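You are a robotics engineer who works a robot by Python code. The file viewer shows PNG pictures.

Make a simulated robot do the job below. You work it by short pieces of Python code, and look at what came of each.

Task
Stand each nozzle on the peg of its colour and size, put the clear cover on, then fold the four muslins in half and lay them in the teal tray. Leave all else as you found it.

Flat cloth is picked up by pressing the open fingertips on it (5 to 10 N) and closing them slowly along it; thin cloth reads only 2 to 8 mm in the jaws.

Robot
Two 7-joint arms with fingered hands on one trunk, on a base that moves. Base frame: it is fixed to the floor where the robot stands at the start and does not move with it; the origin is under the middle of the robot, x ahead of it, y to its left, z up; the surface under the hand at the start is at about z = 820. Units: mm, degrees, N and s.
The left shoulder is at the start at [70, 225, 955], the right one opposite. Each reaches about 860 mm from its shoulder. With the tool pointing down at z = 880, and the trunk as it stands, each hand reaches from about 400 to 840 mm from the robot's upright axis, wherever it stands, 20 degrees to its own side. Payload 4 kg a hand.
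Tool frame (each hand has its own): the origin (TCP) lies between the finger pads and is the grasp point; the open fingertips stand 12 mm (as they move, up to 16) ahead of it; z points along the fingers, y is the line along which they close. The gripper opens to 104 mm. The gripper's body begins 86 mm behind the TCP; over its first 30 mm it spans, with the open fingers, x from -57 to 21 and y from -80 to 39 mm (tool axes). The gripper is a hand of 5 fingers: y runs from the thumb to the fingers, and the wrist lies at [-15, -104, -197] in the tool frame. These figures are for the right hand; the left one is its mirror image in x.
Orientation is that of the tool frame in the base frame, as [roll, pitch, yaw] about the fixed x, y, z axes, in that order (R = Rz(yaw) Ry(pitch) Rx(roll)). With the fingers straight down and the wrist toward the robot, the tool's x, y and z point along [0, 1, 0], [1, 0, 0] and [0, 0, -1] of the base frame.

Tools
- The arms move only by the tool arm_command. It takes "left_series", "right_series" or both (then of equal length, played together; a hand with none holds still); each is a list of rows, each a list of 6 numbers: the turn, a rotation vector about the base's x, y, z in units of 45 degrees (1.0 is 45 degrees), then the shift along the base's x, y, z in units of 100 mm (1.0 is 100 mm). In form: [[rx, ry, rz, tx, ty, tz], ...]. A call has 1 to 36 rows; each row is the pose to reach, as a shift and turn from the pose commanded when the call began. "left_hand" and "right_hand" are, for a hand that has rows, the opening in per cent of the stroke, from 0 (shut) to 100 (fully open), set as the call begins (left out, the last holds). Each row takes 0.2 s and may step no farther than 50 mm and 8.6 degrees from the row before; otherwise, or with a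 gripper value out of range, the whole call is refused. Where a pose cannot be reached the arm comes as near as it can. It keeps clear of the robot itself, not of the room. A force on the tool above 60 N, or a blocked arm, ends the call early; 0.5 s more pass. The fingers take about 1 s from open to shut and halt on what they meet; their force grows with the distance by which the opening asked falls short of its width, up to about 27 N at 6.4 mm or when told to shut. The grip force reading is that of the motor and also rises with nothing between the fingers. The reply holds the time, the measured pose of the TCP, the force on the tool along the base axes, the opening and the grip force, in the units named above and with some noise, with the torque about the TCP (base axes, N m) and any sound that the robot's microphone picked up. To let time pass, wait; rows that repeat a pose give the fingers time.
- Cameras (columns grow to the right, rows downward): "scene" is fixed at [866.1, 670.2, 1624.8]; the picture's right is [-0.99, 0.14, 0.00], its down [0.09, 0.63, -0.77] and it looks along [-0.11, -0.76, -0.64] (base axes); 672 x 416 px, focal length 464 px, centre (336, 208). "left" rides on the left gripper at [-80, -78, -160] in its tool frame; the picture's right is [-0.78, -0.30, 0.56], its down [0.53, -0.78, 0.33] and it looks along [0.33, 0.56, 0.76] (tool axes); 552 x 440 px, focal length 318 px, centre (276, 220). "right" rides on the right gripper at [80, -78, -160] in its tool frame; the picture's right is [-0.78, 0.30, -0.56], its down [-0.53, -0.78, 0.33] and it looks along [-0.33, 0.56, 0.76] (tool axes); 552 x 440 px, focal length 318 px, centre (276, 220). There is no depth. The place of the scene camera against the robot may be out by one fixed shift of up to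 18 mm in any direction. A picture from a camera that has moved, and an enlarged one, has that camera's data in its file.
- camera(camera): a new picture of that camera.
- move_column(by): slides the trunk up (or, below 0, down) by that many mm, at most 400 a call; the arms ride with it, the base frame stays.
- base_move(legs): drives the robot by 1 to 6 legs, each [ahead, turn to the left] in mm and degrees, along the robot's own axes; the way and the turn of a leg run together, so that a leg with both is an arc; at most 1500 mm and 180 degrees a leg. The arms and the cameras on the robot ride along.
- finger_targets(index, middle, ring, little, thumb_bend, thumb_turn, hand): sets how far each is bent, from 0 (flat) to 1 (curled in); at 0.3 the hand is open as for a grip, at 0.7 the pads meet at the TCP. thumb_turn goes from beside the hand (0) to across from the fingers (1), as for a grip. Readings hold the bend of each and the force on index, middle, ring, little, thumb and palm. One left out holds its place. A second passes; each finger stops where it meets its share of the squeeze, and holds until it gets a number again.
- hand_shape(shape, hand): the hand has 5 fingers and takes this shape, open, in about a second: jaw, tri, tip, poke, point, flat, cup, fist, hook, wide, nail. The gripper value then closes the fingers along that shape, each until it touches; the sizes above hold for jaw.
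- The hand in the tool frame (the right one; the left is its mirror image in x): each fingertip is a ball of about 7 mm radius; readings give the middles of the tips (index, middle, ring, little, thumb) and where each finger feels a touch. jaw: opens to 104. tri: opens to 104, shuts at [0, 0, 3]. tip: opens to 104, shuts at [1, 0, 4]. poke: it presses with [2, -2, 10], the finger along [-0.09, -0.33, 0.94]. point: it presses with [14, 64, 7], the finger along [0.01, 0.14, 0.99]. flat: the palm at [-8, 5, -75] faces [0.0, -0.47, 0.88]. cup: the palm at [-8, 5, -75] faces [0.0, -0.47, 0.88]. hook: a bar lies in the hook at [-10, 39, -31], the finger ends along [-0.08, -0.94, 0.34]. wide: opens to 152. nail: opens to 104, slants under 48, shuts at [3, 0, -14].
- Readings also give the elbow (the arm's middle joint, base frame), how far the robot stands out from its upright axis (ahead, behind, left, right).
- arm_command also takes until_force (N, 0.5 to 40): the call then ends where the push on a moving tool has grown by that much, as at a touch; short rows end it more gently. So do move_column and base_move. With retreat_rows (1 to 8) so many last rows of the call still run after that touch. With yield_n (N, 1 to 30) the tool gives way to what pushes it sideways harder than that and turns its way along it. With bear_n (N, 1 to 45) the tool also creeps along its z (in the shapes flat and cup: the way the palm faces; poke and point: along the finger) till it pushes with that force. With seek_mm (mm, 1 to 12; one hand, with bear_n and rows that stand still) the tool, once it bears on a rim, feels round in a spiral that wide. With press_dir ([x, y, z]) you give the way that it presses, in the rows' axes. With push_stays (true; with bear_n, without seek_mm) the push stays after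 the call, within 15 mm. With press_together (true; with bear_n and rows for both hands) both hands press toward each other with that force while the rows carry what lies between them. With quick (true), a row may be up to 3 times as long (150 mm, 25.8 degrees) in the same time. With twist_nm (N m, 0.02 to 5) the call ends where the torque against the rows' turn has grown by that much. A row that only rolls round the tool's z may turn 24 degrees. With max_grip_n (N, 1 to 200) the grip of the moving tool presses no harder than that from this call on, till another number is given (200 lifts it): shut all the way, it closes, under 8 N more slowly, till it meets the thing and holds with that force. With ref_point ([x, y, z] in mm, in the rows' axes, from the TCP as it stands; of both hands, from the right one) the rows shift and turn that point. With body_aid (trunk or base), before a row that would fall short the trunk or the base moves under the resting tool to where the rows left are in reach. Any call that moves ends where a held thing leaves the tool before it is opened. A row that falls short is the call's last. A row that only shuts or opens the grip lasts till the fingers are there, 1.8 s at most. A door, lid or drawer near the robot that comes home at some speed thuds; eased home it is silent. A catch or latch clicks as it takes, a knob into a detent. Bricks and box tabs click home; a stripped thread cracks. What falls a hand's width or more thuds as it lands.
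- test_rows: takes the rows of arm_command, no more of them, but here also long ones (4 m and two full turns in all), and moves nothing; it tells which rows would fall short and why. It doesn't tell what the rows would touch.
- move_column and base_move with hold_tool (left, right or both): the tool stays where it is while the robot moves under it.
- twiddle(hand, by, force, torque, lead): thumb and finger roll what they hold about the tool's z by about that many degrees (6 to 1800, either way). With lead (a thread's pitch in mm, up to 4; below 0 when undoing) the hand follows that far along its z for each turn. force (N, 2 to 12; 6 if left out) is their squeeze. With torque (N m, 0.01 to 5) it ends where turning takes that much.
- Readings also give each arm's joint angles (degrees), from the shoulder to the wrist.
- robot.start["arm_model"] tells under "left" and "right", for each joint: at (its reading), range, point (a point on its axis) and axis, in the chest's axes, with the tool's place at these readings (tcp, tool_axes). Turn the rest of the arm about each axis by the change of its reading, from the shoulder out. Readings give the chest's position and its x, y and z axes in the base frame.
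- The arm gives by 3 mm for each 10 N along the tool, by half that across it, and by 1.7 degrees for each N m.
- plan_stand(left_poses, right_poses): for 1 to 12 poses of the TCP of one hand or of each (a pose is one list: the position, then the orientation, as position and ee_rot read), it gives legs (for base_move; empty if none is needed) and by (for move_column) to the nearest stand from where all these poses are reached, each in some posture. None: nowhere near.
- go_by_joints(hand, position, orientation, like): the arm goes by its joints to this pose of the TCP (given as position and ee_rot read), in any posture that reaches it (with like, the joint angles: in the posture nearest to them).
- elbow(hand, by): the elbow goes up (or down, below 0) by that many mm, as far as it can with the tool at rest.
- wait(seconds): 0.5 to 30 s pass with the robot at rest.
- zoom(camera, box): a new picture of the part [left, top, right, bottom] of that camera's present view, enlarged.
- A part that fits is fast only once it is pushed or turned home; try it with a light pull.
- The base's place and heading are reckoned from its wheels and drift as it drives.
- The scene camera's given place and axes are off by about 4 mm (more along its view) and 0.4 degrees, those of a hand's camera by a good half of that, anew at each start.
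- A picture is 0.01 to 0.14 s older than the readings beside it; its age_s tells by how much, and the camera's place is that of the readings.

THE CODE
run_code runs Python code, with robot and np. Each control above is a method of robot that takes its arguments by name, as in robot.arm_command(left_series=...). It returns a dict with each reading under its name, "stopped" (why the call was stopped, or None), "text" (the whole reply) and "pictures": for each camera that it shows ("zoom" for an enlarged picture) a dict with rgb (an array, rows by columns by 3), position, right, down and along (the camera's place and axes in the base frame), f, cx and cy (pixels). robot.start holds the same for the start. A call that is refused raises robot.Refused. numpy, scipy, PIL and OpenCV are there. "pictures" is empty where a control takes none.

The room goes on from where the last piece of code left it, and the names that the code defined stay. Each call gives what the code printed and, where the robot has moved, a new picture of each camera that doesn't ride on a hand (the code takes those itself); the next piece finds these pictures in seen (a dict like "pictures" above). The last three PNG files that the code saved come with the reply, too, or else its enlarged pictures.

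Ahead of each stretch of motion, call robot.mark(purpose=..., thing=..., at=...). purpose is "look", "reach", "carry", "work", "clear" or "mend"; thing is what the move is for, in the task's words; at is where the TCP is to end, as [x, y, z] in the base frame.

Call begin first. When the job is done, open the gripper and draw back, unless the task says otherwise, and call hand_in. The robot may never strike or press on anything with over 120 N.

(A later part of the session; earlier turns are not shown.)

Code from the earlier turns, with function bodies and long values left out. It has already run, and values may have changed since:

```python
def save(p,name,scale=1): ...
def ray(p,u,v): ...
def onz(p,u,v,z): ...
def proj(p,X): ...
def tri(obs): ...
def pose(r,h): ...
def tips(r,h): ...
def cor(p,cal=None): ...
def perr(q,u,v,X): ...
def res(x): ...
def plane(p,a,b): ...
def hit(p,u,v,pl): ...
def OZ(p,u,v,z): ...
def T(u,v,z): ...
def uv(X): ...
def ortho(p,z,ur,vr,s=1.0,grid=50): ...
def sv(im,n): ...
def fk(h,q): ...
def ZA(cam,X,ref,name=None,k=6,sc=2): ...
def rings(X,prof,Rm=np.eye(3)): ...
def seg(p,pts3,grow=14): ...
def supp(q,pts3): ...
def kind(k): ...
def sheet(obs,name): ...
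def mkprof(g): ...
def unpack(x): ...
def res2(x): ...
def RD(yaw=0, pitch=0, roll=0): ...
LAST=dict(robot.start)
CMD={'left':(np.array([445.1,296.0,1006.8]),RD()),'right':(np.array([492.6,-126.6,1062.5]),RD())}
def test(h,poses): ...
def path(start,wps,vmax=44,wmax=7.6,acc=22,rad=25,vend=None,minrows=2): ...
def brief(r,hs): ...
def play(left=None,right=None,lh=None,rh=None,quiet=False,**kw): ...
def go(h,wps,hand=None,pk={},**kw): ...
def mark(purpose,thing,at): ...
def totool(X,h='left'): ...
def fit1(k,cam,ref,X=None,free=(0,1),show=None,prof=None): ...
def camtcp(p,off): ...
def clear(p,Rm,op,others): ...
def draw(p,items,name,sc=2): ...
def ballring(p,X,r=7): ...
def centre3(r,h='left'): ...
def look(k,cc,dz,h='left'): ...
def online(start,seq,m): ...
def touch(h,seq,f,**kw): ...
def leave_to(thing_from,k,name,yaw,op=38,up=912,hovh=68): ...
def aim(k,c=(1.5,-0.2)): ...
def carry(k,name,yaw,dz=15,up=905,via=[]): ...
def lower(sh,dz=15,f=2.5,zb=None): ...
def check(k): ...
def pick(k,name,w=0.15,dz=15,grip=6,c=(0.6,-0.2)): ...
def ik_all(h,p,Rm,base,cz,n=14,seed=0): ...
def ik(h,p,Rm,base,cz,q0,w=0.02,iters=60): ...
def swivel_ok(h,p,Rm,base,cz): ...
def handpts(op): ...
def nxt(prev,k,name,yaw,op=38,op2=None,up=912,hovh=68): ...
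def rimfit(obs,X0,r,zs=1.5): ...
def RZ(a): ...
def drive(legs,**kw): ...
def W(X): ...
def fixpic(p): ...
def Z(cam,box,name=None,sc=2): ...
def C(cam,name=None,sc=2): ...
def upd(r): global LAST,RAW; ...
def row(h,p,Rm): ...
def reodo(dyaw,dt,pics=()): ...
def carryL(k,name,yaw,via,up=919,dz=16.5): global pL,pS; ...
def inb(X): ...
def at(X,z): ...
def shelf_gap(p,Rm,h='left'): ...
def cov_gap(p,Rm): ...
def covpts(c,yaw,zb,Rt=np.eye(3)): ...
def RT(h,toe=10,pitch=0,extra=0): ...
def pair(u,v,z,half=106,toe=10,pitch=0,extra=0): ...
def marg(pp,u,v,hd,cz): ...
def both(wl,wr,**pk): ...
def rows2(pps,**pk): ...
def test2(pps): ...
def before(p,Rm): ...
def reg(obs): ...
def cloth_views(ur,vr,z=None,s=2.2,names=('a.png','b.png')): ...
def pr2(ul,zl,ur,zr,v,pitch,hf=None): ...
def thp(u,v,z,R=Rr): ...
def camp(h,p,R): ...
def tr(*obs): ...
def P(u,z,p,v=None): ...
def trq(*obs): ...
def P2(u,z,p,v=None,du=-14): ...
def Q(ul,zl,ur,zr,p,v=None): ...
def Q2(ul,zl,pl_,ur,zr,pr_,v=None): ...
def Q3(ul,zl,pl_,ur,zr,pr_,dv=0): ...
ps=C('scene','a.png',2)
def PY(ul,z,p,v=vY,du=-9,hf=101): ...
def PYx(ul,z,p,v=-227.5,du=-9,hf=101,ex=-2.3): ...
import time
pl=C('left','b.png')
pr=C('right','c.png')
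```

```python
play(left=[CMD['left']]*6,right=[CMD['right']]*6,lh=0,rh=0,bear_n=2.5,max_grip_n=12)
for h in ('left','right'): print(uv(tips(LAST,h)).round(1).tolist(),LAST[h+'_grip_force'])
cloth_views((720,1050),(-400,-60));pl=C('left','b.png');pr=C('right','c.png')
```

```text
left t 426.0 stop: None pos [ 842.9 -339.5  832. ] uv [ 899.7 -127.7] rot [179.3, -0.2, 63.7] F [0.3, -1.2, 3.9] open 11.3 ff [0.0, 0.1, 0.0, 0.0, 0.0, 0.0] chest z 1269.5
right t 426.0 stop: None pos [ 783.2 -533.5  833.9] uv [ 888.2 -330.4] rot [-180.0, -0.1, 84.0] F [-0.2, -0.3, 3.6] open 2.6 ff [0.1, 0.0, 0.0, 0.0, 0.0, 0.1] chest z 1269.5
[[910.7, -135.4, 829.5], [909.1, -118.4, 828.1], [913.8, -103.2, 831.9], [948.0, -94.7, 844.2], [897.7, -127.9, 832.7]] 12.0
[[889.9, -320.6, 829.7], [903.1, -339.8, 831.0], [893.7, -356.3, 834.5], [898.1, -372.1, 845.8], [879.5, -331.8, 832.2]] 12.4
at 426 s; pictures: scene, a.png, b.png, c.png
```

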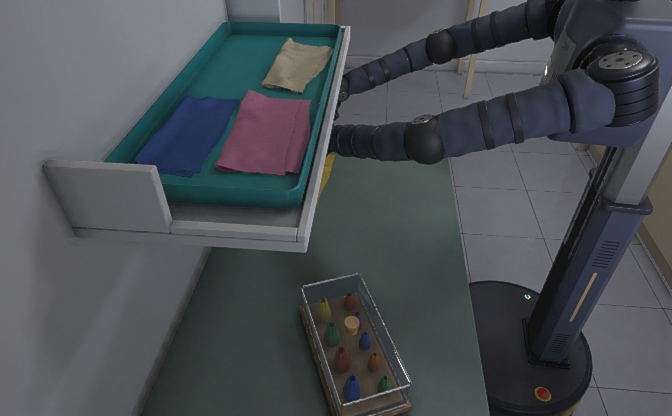

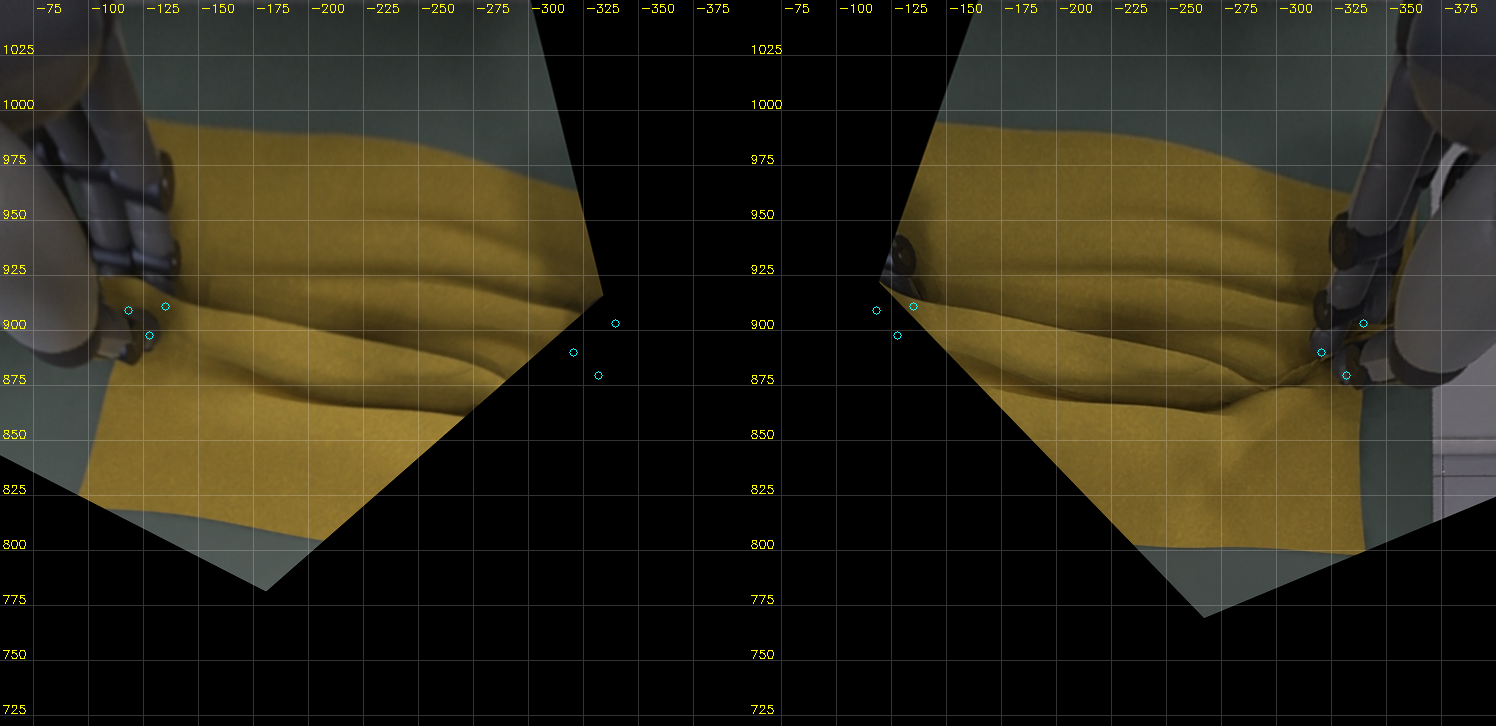

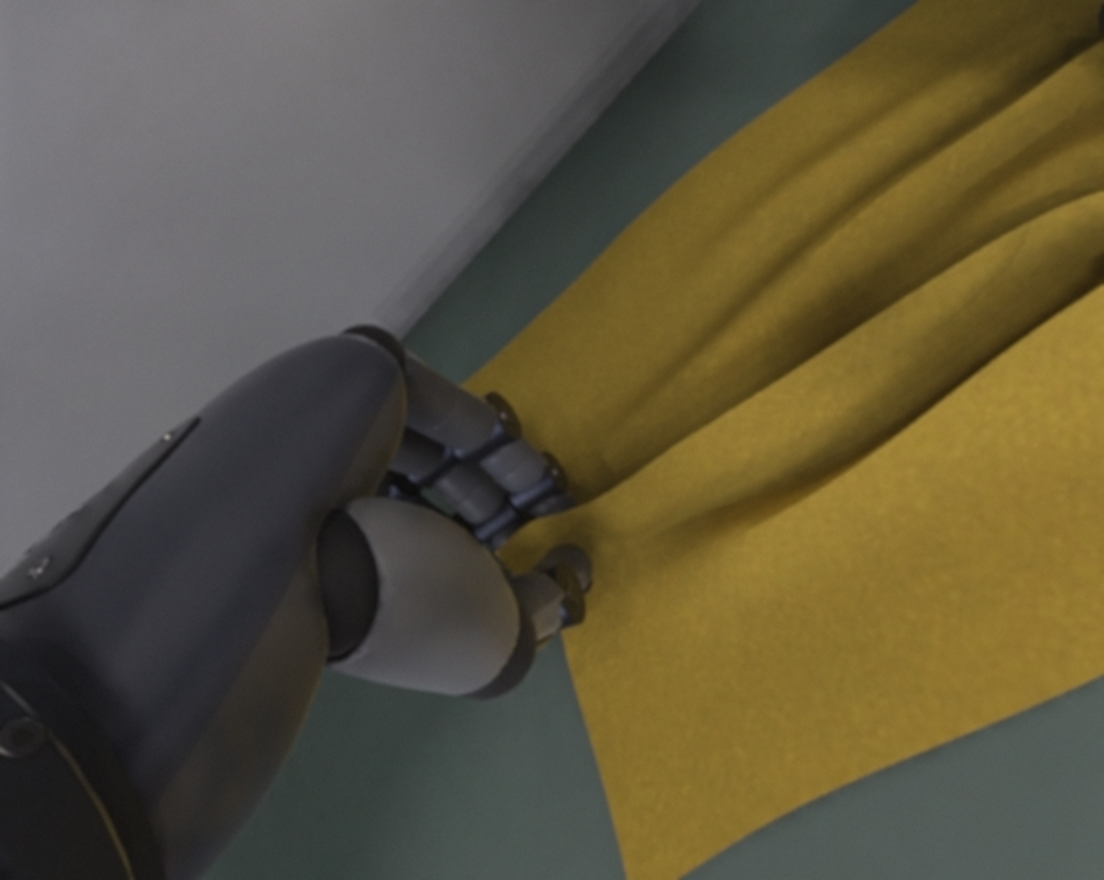

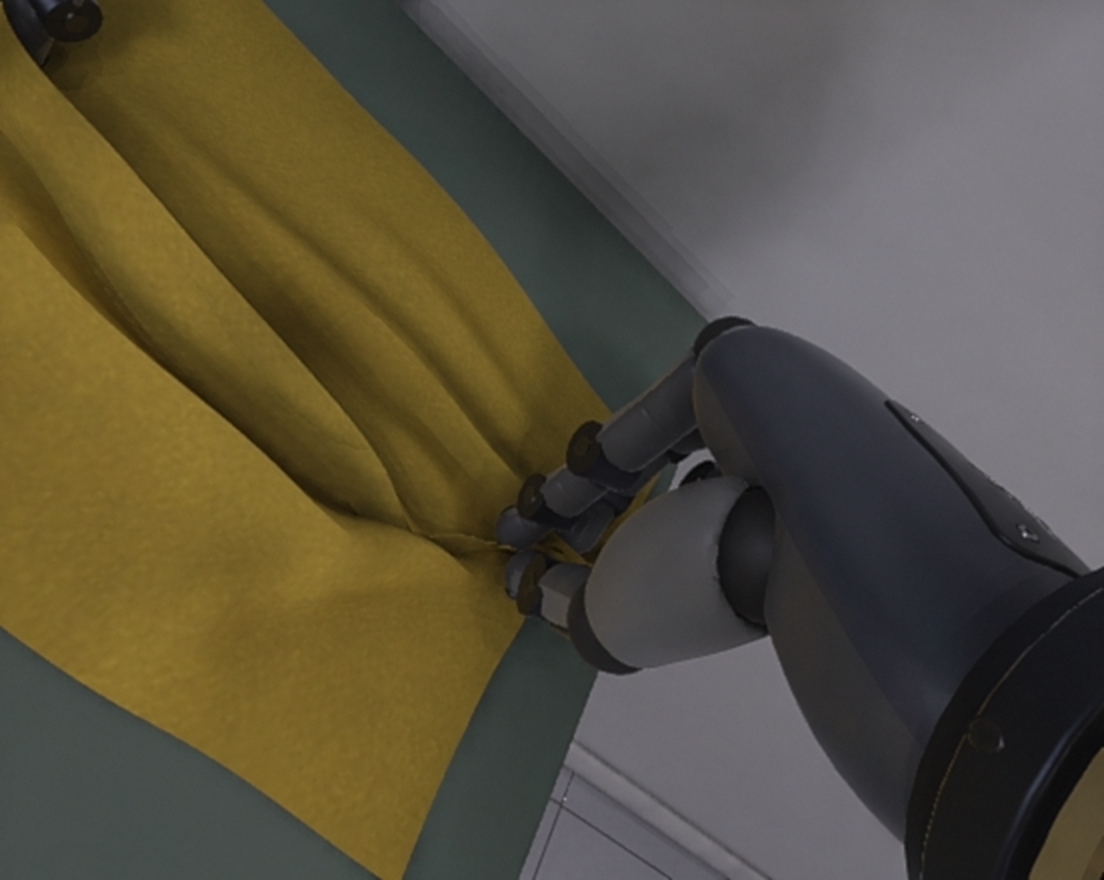

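```python
def PH(u,z,p,v,hf=102,dl=-3,dr=3): return pr2(u+dl,z,u+dr,z,v,p,hf)
w0={'left':(T(897,-127.3,865),RT('left',10,2,-2)),'right':(T(888,-330.5,866),RT('right',10,2,-2))}
wl,wr=rows2([w0,PH(880,945,18,-222)],vmax=24,acc=9,rad=20)
print(len(wl),min(shelf_gap(*q,'left') for q in wl),min(shelf_gap(*q,'right') for q in wr))
mark('work','yellow muslin (fold)',wr[-1][0])
play(left=wl,right=wr,lh=0,rh=0,max_grip_n=16)
for h in ('left','right'): print(uv(tips(LAST,h)).round(1).tolist(),LAST[h+'_grip_force'])
pl=C('left','b.png');pr=C('right','c.png');zs=ZA('scene',T(870,-220,880),ps,'a.png',k=6,sc=2)
```

```text
8 40.540066980979205 38.32464417883439
!! off by left [ 0.9  2.7 -2.7]
!! off by right [ 0.5  1.8 -2.4]
left t 428.1 stop: None pos [ 823.6 -323.9  942.3] uv [ 877.2 -117.2] rot [162.4, -3.1, 66.6] F [0.3, 0.7, 0.0] open 5.8 ff [0.0, 0.0, 0.0, 0.0, 0.0, 0.0] chest z 1269.5
right t 428.1 stop: None pos [ 780.2 -524.3  942.6] uv [ 883.1 -322.1] rot [162.2, 2.9, 85.5] F [0.0, -0.2, -0.4] open 0.1 ff [0.1, 0.0, 0.0, 0.0, 0.0, 0.1] chest z 1269.5
[[887.3, -125.5, 942.4], [884.0, -106.1, 941.0], [886.4, -90.9, 944.2], [920.6, -81.0, 968.7], [875.9, -117.7, 941.5]] 15.7
[[887.4, -312.7, 939.3], [896.2, -330.8, 944.0], [888.4, -349.1, 944.4], [889.3, -364.5, 958.1], [876.5, -323.4, 938.2]] 16.2
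at 429 s; pictures: scene, b.png, c.png, a.png
```

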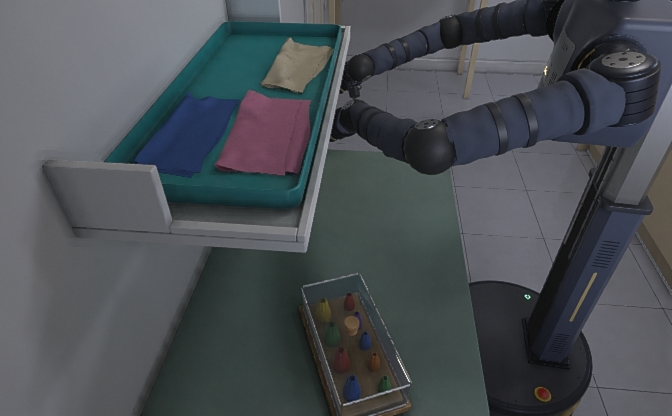

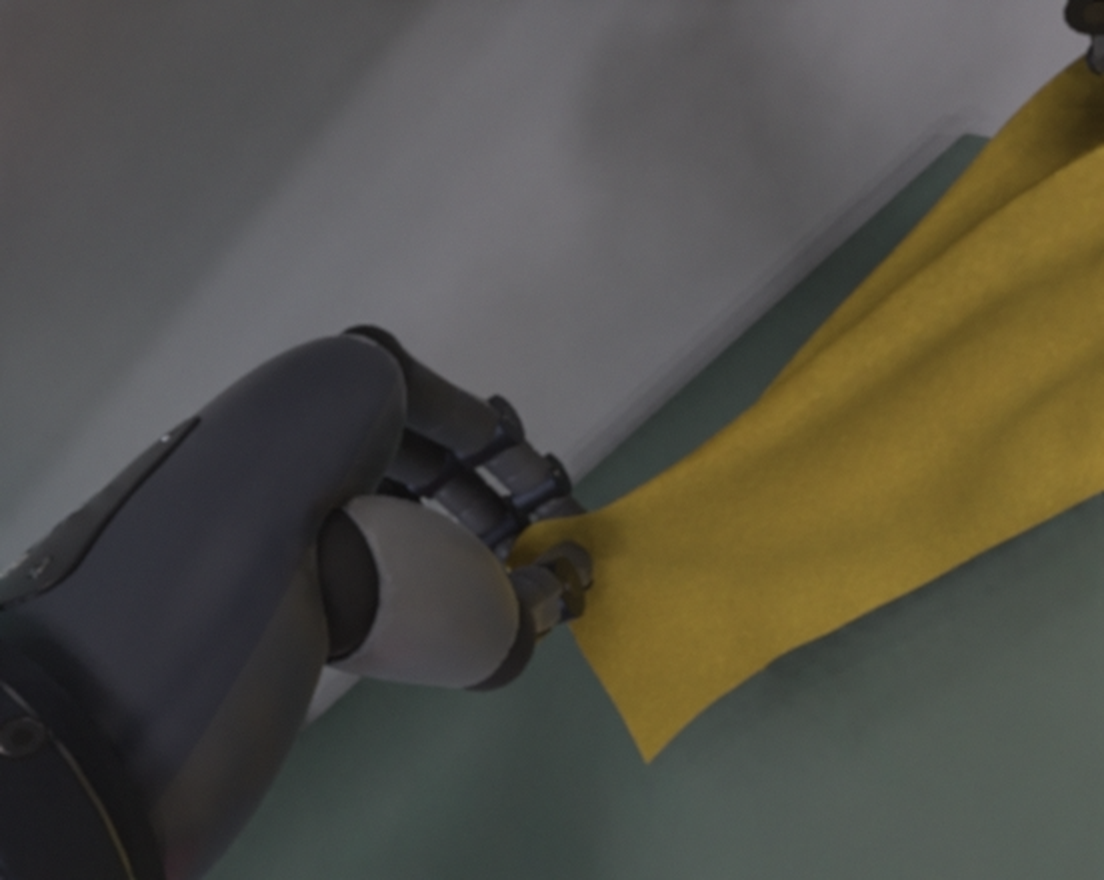

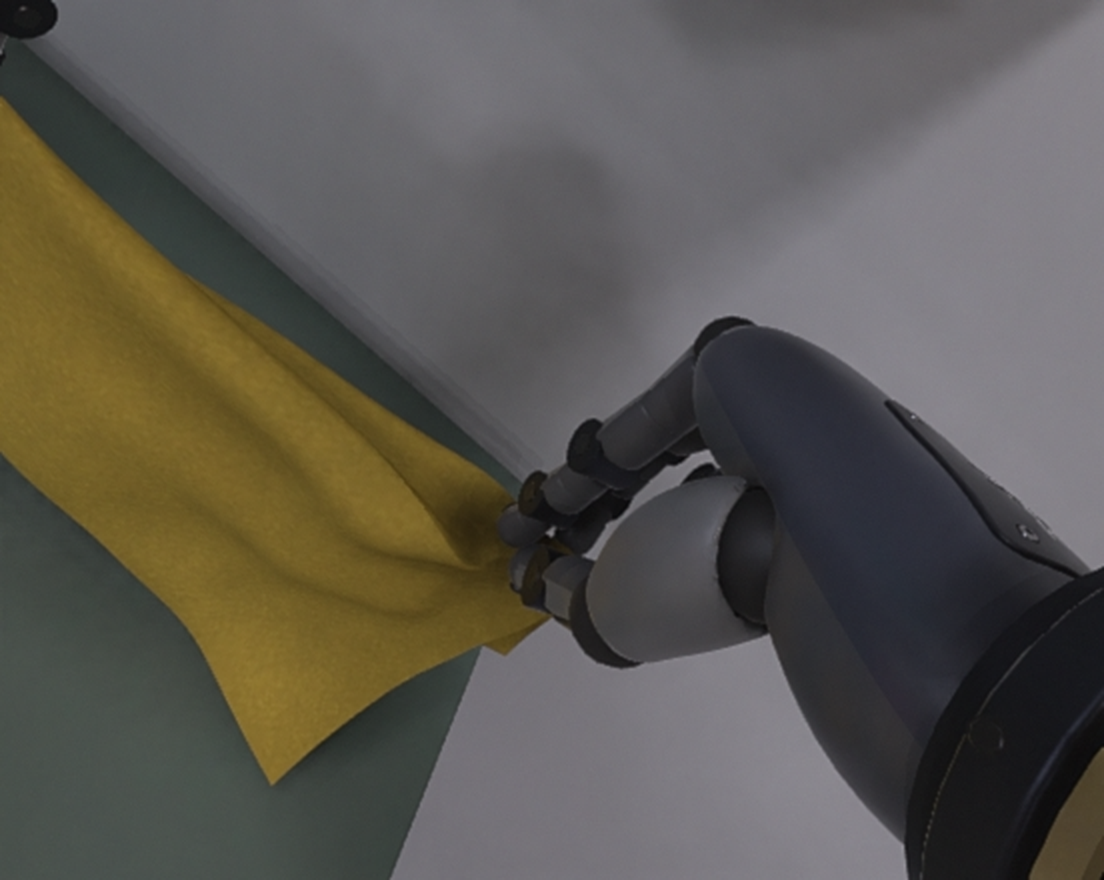

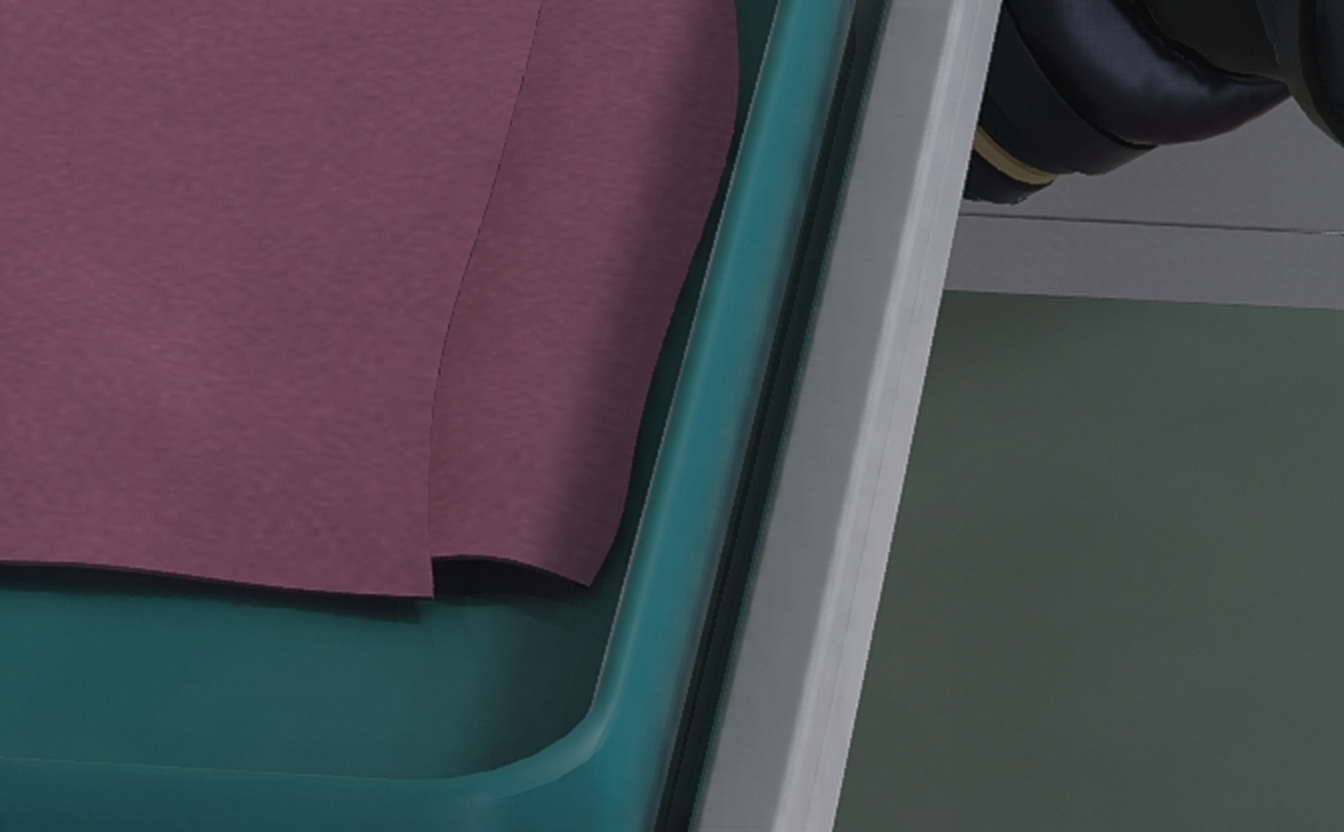

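```python
wl,wr=rows2([PH(775,988,18,-195),PH(672,1095,14,-150),PH(670,1160,14,-135)],vmax=36,acc=12,rad=35)
print(len(wl),min(shelf_gap(*q,'left') for q in wl),min(shelf_gap(*q,'right') for q in wr))
r=robot.test_rows(left_series=[row('left',*q) for q in wl],right_series=[row('right',*q) for q in wr]);print(r['text'][:60])
if r['text'].startswith('every'):
    mark('carry','yellow muslin',wr[-1][0])
    play(left=wl,right=wr)
    time.sleep(0.6)
    pl=C('left','b.png');pr=C('right','c.png');zs=ZA('scene',T(670,-135,1110),ps,'a.png',k=4.5,sc=2)
```

```text
13 41.0957343632853 35.25580220517713
every row is in reach
left fingertips at the last pose, as n
left t 432.1 stop: None pos [ 638.9 -190.4 1157.6] uv [665.9 -31.8] rot [166.3, -2.4, 66.4] F [0.1, -0.6, 0.3] open 5.8 ff [0.0, 0.0, 0.1, 0.1, 0.0, 0.1] chest z 1273.1
right t 432.1 stop: None pos [ 596.6 -392.5 1157.6] uv [ 673.3 -238.2] rot [166.2, 2.4, 86.0] F [-1.1, 0.6, -1.2] open 0.2 ff [0.0, 0.0, 0.0, 0.0, 0.0, 0.1] chest z 1273.1
at 434 s; pictures: scene, b.png, c.png, a.png
```

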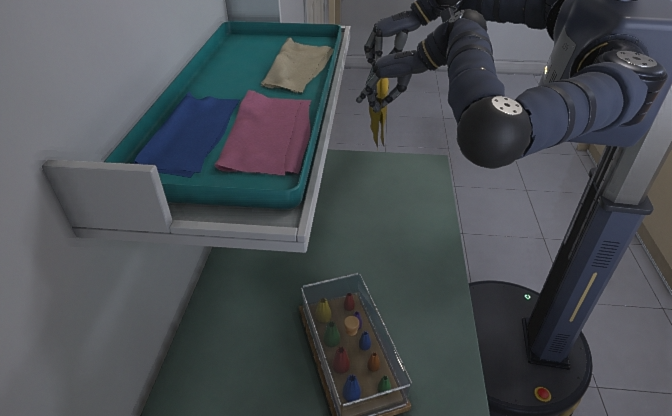

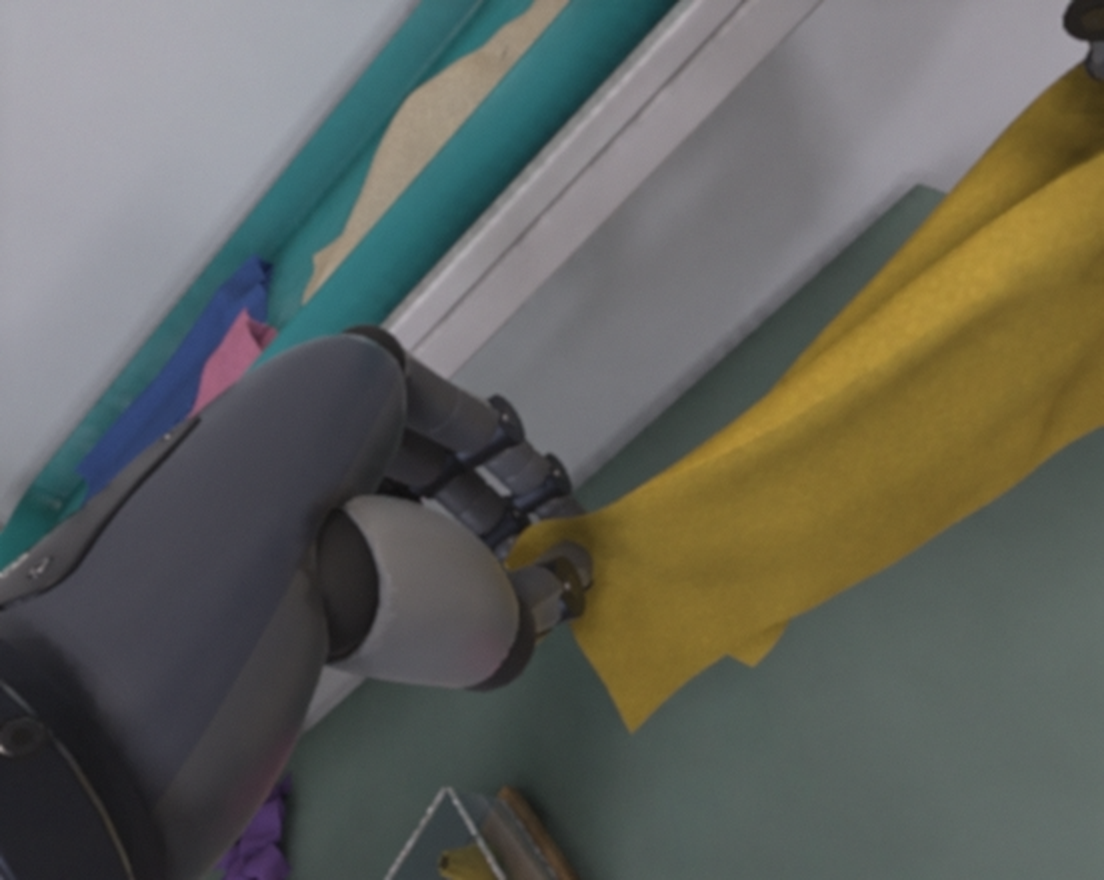

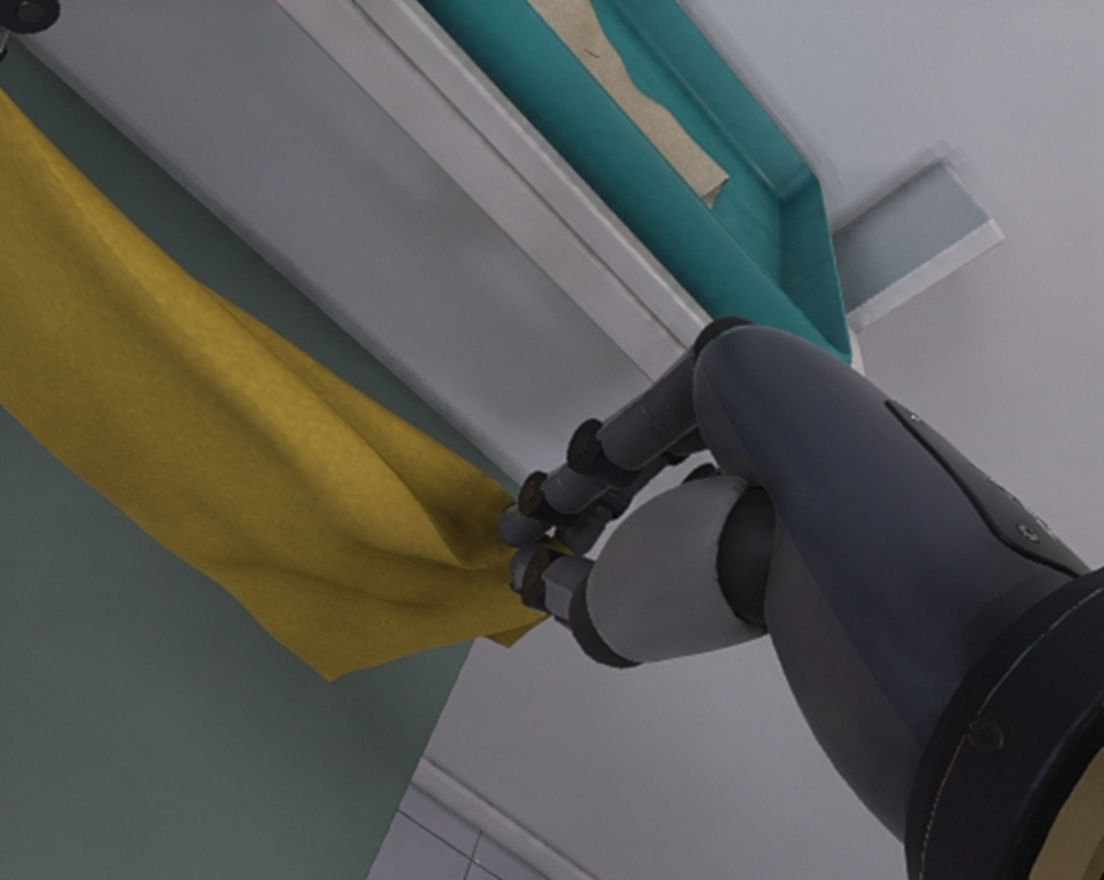

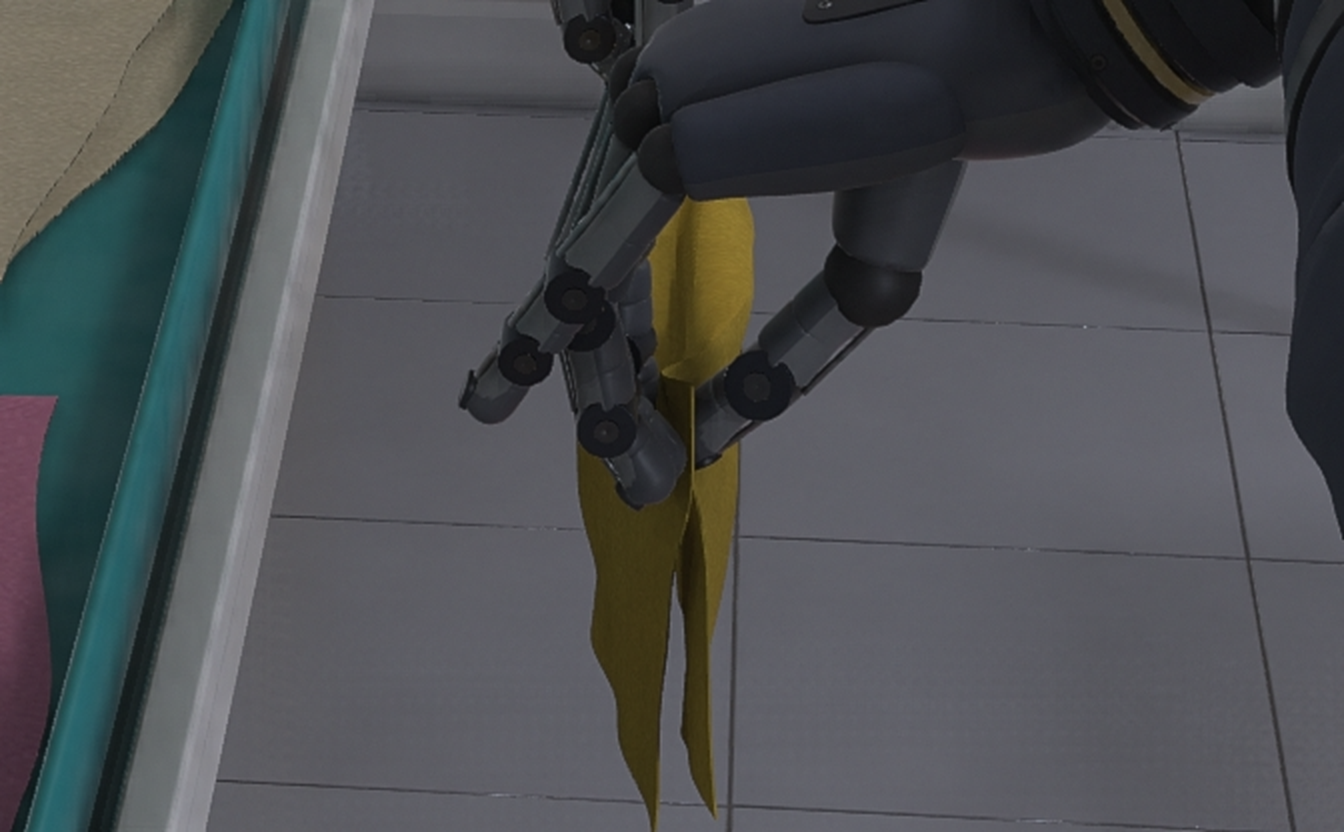

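```python
print('LN',tr((pl,632,733),(zs,716,818)));print('LF',tr((pl,755,665),(zs,654,836)))
print(uv(tips(LAST,'left')).round(0).tolist(),uv(tips(LAST,'right')).round(0).tolist())
for nm,(x,y) in (('RN',(330,680)),('RF',(510,645))):
    for z in (1090,1075,1060,1045): print(nm,z,uv(OZ(pr,x/2,y/2,z)).round(0))
for nm,pts in (('near hem L',[(727,655),(800,615),(900,560),(1000,500),(1100,430)]),):
    for x,y in pts: print(nm,[uv(OZ(pl,x/2,y/2,z)).round(0).tolist() for z in (1070,1055,1040)])
for x,y in [(0,405),(100,490),(215,580)]: print('near hem R',[uv(OZ(pr,x/2,y/2,z)).round(0).tolist() for z in (1070,1055,1040)])
zs2=ZA('scene',T(670,-135,1080),ps,'a.png',k=6,sc=2)
```

```text
LN (array([ 654.4,    6.3, 1077. ]), [0.1, 0.1])
LF (array([ 667. ,  -38.9, 1041.4]), [1.7, 1.7])
[[676.0, -40.0, 1157.0], [673.0, -21.0, 1156.0], [675.0, -6.0, 1159.0], [711.0, 4.0, 1181.0], [665.0, -32.0, 1157.0]] [[677.0, -229.0, 1154.0], [687.0, -247.0, 1157.0], [679.0, -265.0, 1159.0], [680.0, -280.0, 1172.0], [666.0, -240.0, 1154.0]]
RN 1090 [ 635. -218. 1090.]
RN 1075 [ 642. -221. 1075.]
RN 1060 [ 649. -225. 1060.]
RN 1045 [ 656. -228. 1045.]
RF 1090 [ 688. -272. 1090.]
RF 1075 [ 698. -279. 1075.]
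RF 1060 [ 709. -287. 1060.]
RF 1045 [ 720. -294. 1045.]
near hem L [[660.0, -39.0, 1070.0], [668.0, -34.0, 1055.0], [676.0, -30.0, 1040.0]]
near hem L [[656.0, -69.0, 1070.0], [663.0, -67.0, 1055.0], [671.0, -65.0, 1040.0]]
near hem L [[650.0, -107.0, 1070.0], [658.0, -107.0, 1055.0], [665.0, -108.0, 1040.0]]
near hem L [[647.0, -141.0, 1070.0], [654.0, -144.0, 1055.0], [661.0, -147.0, 1040.0]]
near hem L [[646.0, -175.0, 1070.0], [653.0, -180.0, 1055.0], [660.0, -186.0, 1040.0]]
near hem R [[653.0, -88.0, 1070.0], [661.0, -82.0, 1055.0], [668.0, -76.0, 1040.0]]
near hem R [[650.0, -126.0, 1070.0], [658.0, -123.0, 1055.0], [665.0, -120.0, 1040.0]]
near hem R [[649.0, -171.0, 1070.0], [656.0, -171.0, 1055.0], [663.0, -171.0, 1040.0]]
at 437 s; pictures: a.png
```

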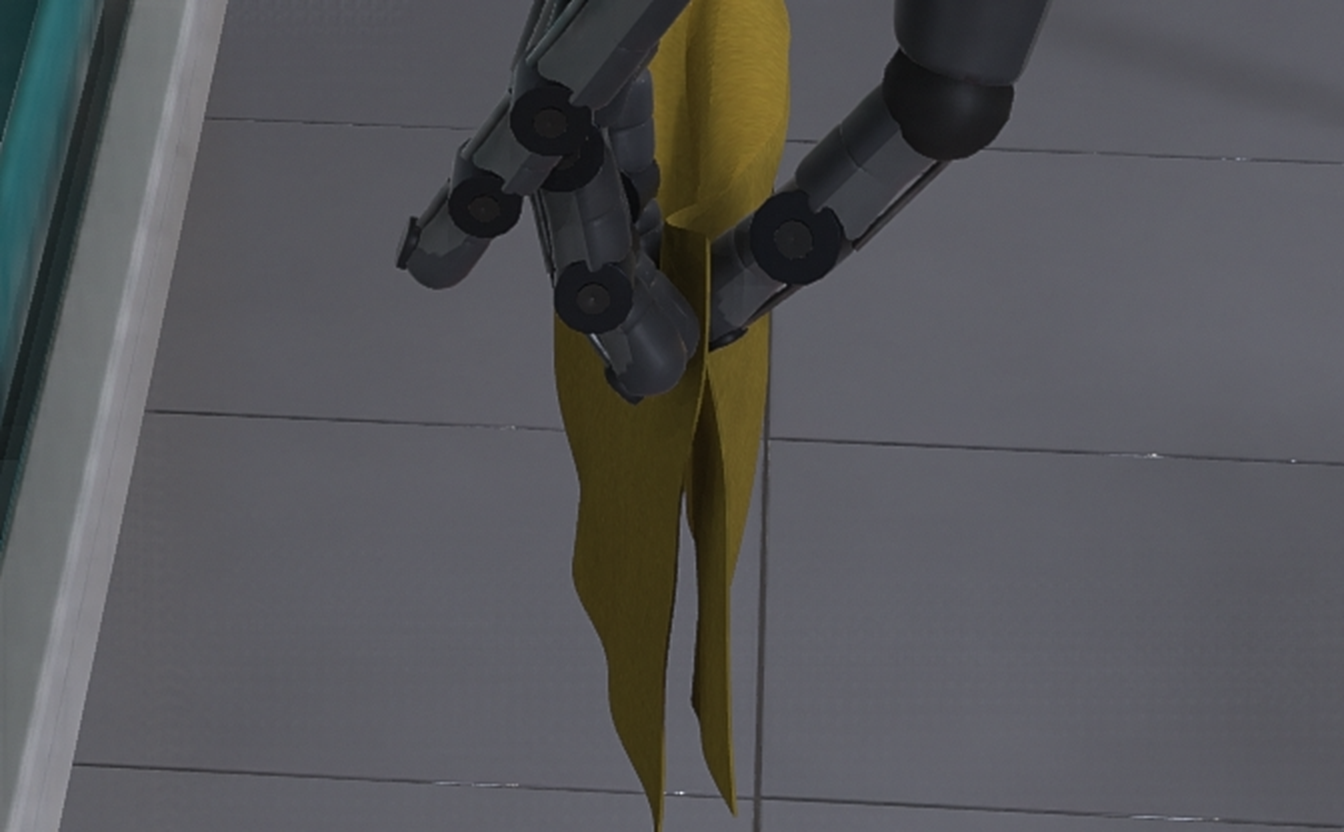

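```python
vY=-125
for p in [PH(712,924,14,vY),PH(712,838,4,vY),PH(650,835,0,vY),PH(660,1100,10,vY),PH(660,1400,10,-100),PH(680,1460,14,-100),PH(900,1440,20,-100),PH(1030,1300,30,-100),PH(960,1225,10,-100)]:
    print(uv(p['left'][0]).round(0),[marg(p,176,-121,-5,cz) for cz in (1270,1350,1420)])
wl,wr=rows2([PH(690,1050,14,-130),PH(745,965,14,vY),PH(745,940,14,vY),PH(716,924,14,vY)],vmax=32,acc=11,rad=14,vend=5)
print([uv(q[0]).round(0).tolist() for q in wl]);print(min(shelf_gap(*q,'left') for q in wl))
```

```text
[709. -23. 924.] ['25(j4)/34(j4)', '35(j4)/43(j4)', '47(j4)/51(j2)']
[709. -23. 838.] ['38(j4)/47(j4)', '51(j4)/49(j2)', '54(j2)/43(j2)']
[647. -23. 835.] ['29(j4)/37(j4)', '42(j4)/50(j4)', '56(j4)/48(j2)']
[ 657.  -23. 1100.] ['7(j4)/16(j4)', '9(j4)/18(j4)', '14(j4)/23(j4)']
[ 657.    2. 1400.] ['20(j6)/25(j6)', '23(j4)/28(j6)', '14(j4)/25(j4)']
[ 677.    2. 1460.] ['19(j6)/24(j6)', '22(j6)/28(j6)', '22(j4)/30(j6)']
[ 897.    2. 1440.] ['36(j6)/25(j2)', '39(j6)/33(j2)', '43(j6)/37(j2)']
[1027.    2. 1300.] ['44(j2)/-8', '48(j2)/17(j2)', '49(j2)/20(j2)']
[ 957.    2. 1225.] ['47(j6)/21(j2)', '51(j2)/25(j2)', '52(j2)/26(j2)']
[[668.0, -33.0, 1153.0], [672.0, -32.0, 1135.0], [677.0, -31.0, 1107.0], [682.0, -29.0, 1077.0], [690.0, -28.0, 1047.0], [706.0, -26.0, 1021.0], [722.0, -25.0, 995.0], [738.0, -23.0, 969.0], [741.0, -23.0, 944.0], [728.0, -23.0, 932.0], [717.0, -23.0, 926.0], [713.0, -23.0, 924.0]]
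37.2466744456309
at 437 s; pictures: none, as the robot has not moved
```

```python
mark('mend','yellow muslin (skewed fold)',wr[-1][0])
play(left=wl,right=wr)
time.sleep(0.4)
pl=C('left','b.png');pr=C('right','c.png');zs=ZA('scene',T(712,-125,865),ps,'a.png',k=6,sc=2)
```

```text
left t 439.7 stop: None pos [ 686.3 -192.   922.5] uv [712.3 -22. ] rot [166.3, -2.4, 66.4] F [0.6, 0.0, -0.3] open 5.8 ff [0.1, 0.0, 0.0, 0.1, 0.0, 0.1] chest z 1269.0
right t 439.7 stop: None pos [ 644.1 -390.7  922.6] uv [ 718.9 -225. ] rot [166.1, 2.5, 85.7] F [0.2, 0.3, 0.7] open 0.2 ff [0.0, 0.1, 0.1, 0.0, 0.0, 0.0] chest z 1269.0
at 441 s; pictures: scene, b.png, c.png, a.png
```

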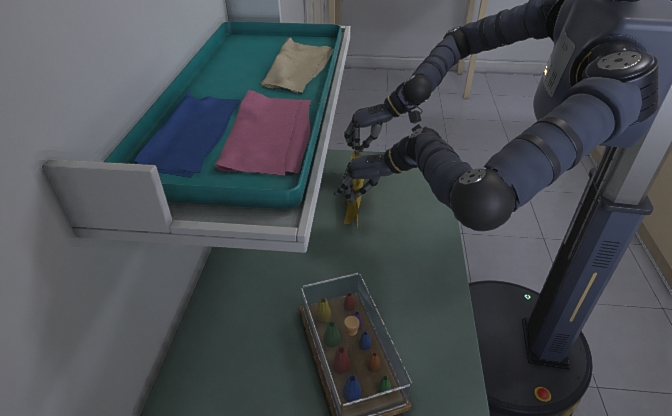

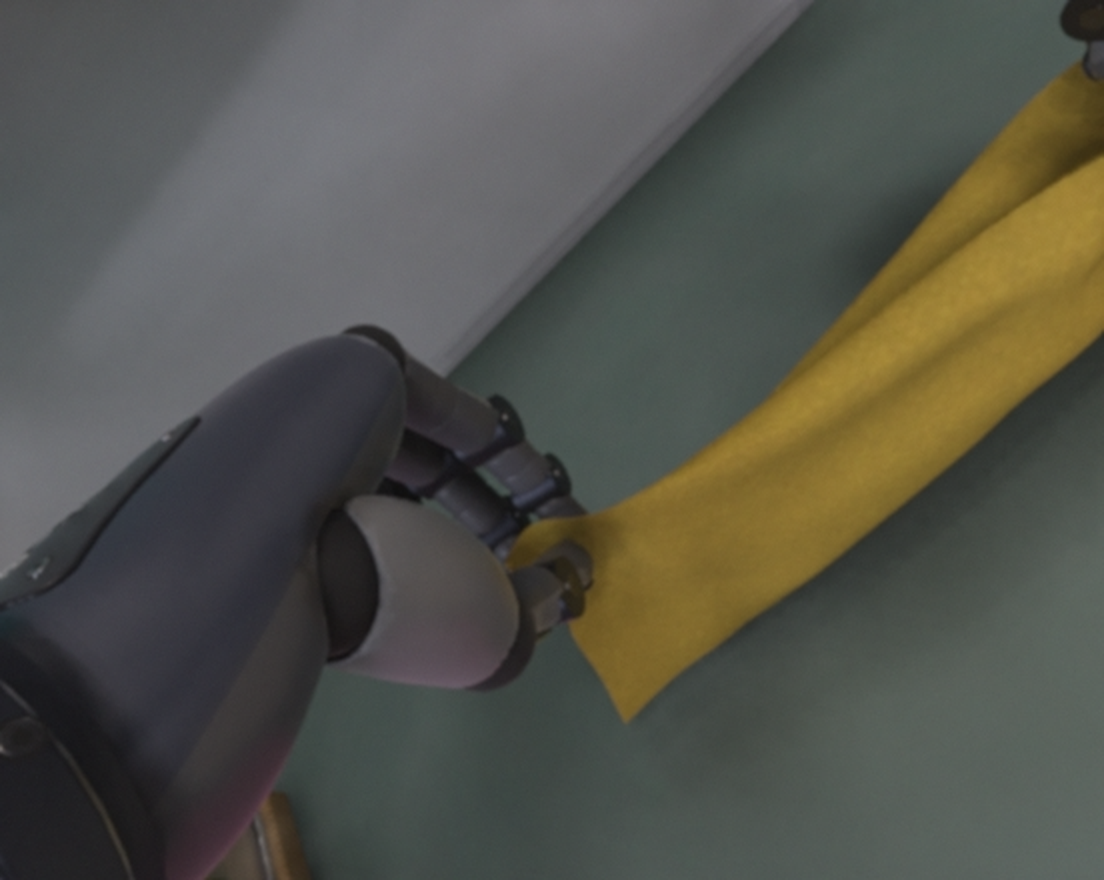

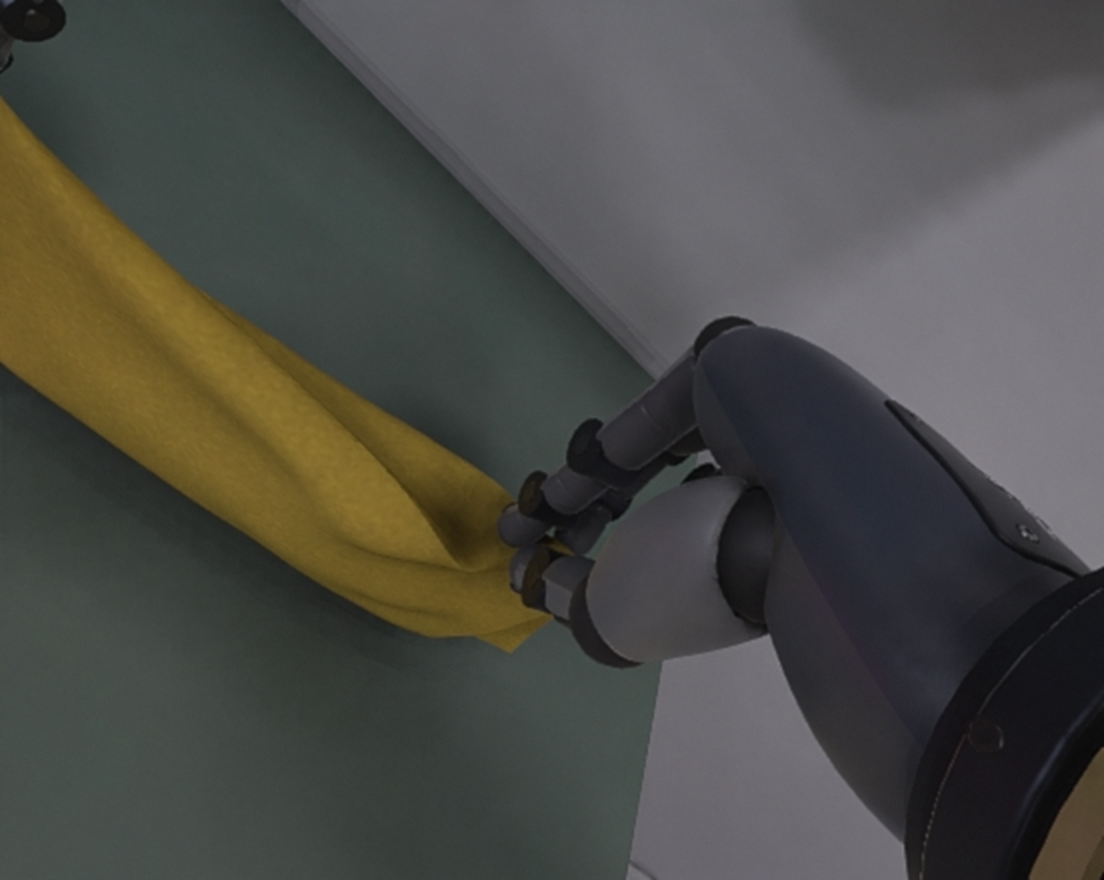

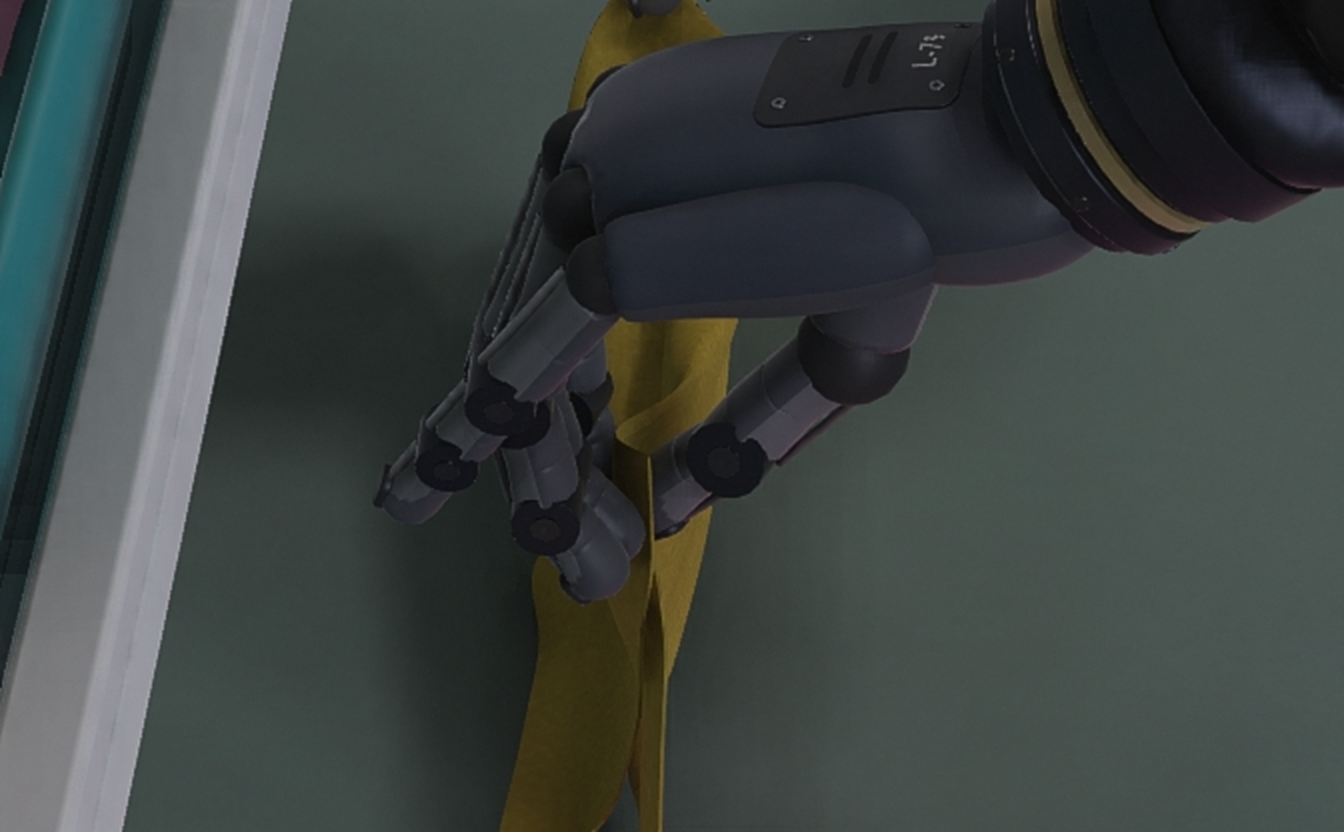

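```python
zs=ZA('scene',T(712,-40,850),ps,'a.png',k=7,sc=2)
print('LN',tr((pl,627,722),(zs,660,700)))
for x,y in [(0,362),(150,470),(300,570),(425,637)]: print('near hem R',[uv(OZ(pr,x/2,y/2,z)).round(0).tolist() for z in (840,824)])
for x,y in [(700,655),(800,585),(900,505),(1000,420),(1100,335)]: print('near hem L',[uv(OZ(pl,x/2,y/2,z)).round(0).tolist() for z in (840,824)])
```

```text
LN (array([708.7,  20.9, 834.9]), [1.5, 1.5])
near hem R [[706.0, -65.0, 840.0], [715.0, -58.0, 824.0]]
near hem R [[707.0, -118.0, 840.0], [716.0, -115.0, 824.0]]
near hem R [[711.0, -177.0, 840.0], [720.0, -179.0, 824.0]]
near hem R [[721.0, -231.0, 840.0], [731.0, -236.0, 824.0]]
near hem L [[708.0, -20.0, 840.0], [717.0, -15.0, 824.0]]
near hem L [[706.0, -65.0, 840.0], [715.0, -63.0, 824.0]]
near hem L [[707.0, -107.0, 840.0], [716.0, -109.0, 824.0]]
near hem L [[709.0, -148.0, 840.0], [719.0, -153.0, 824.0]]
near hem L [[712.0, -186.0, 840.0], [721.0, -194.0, 824.0]]
at 444 s; pictures: a.png
```

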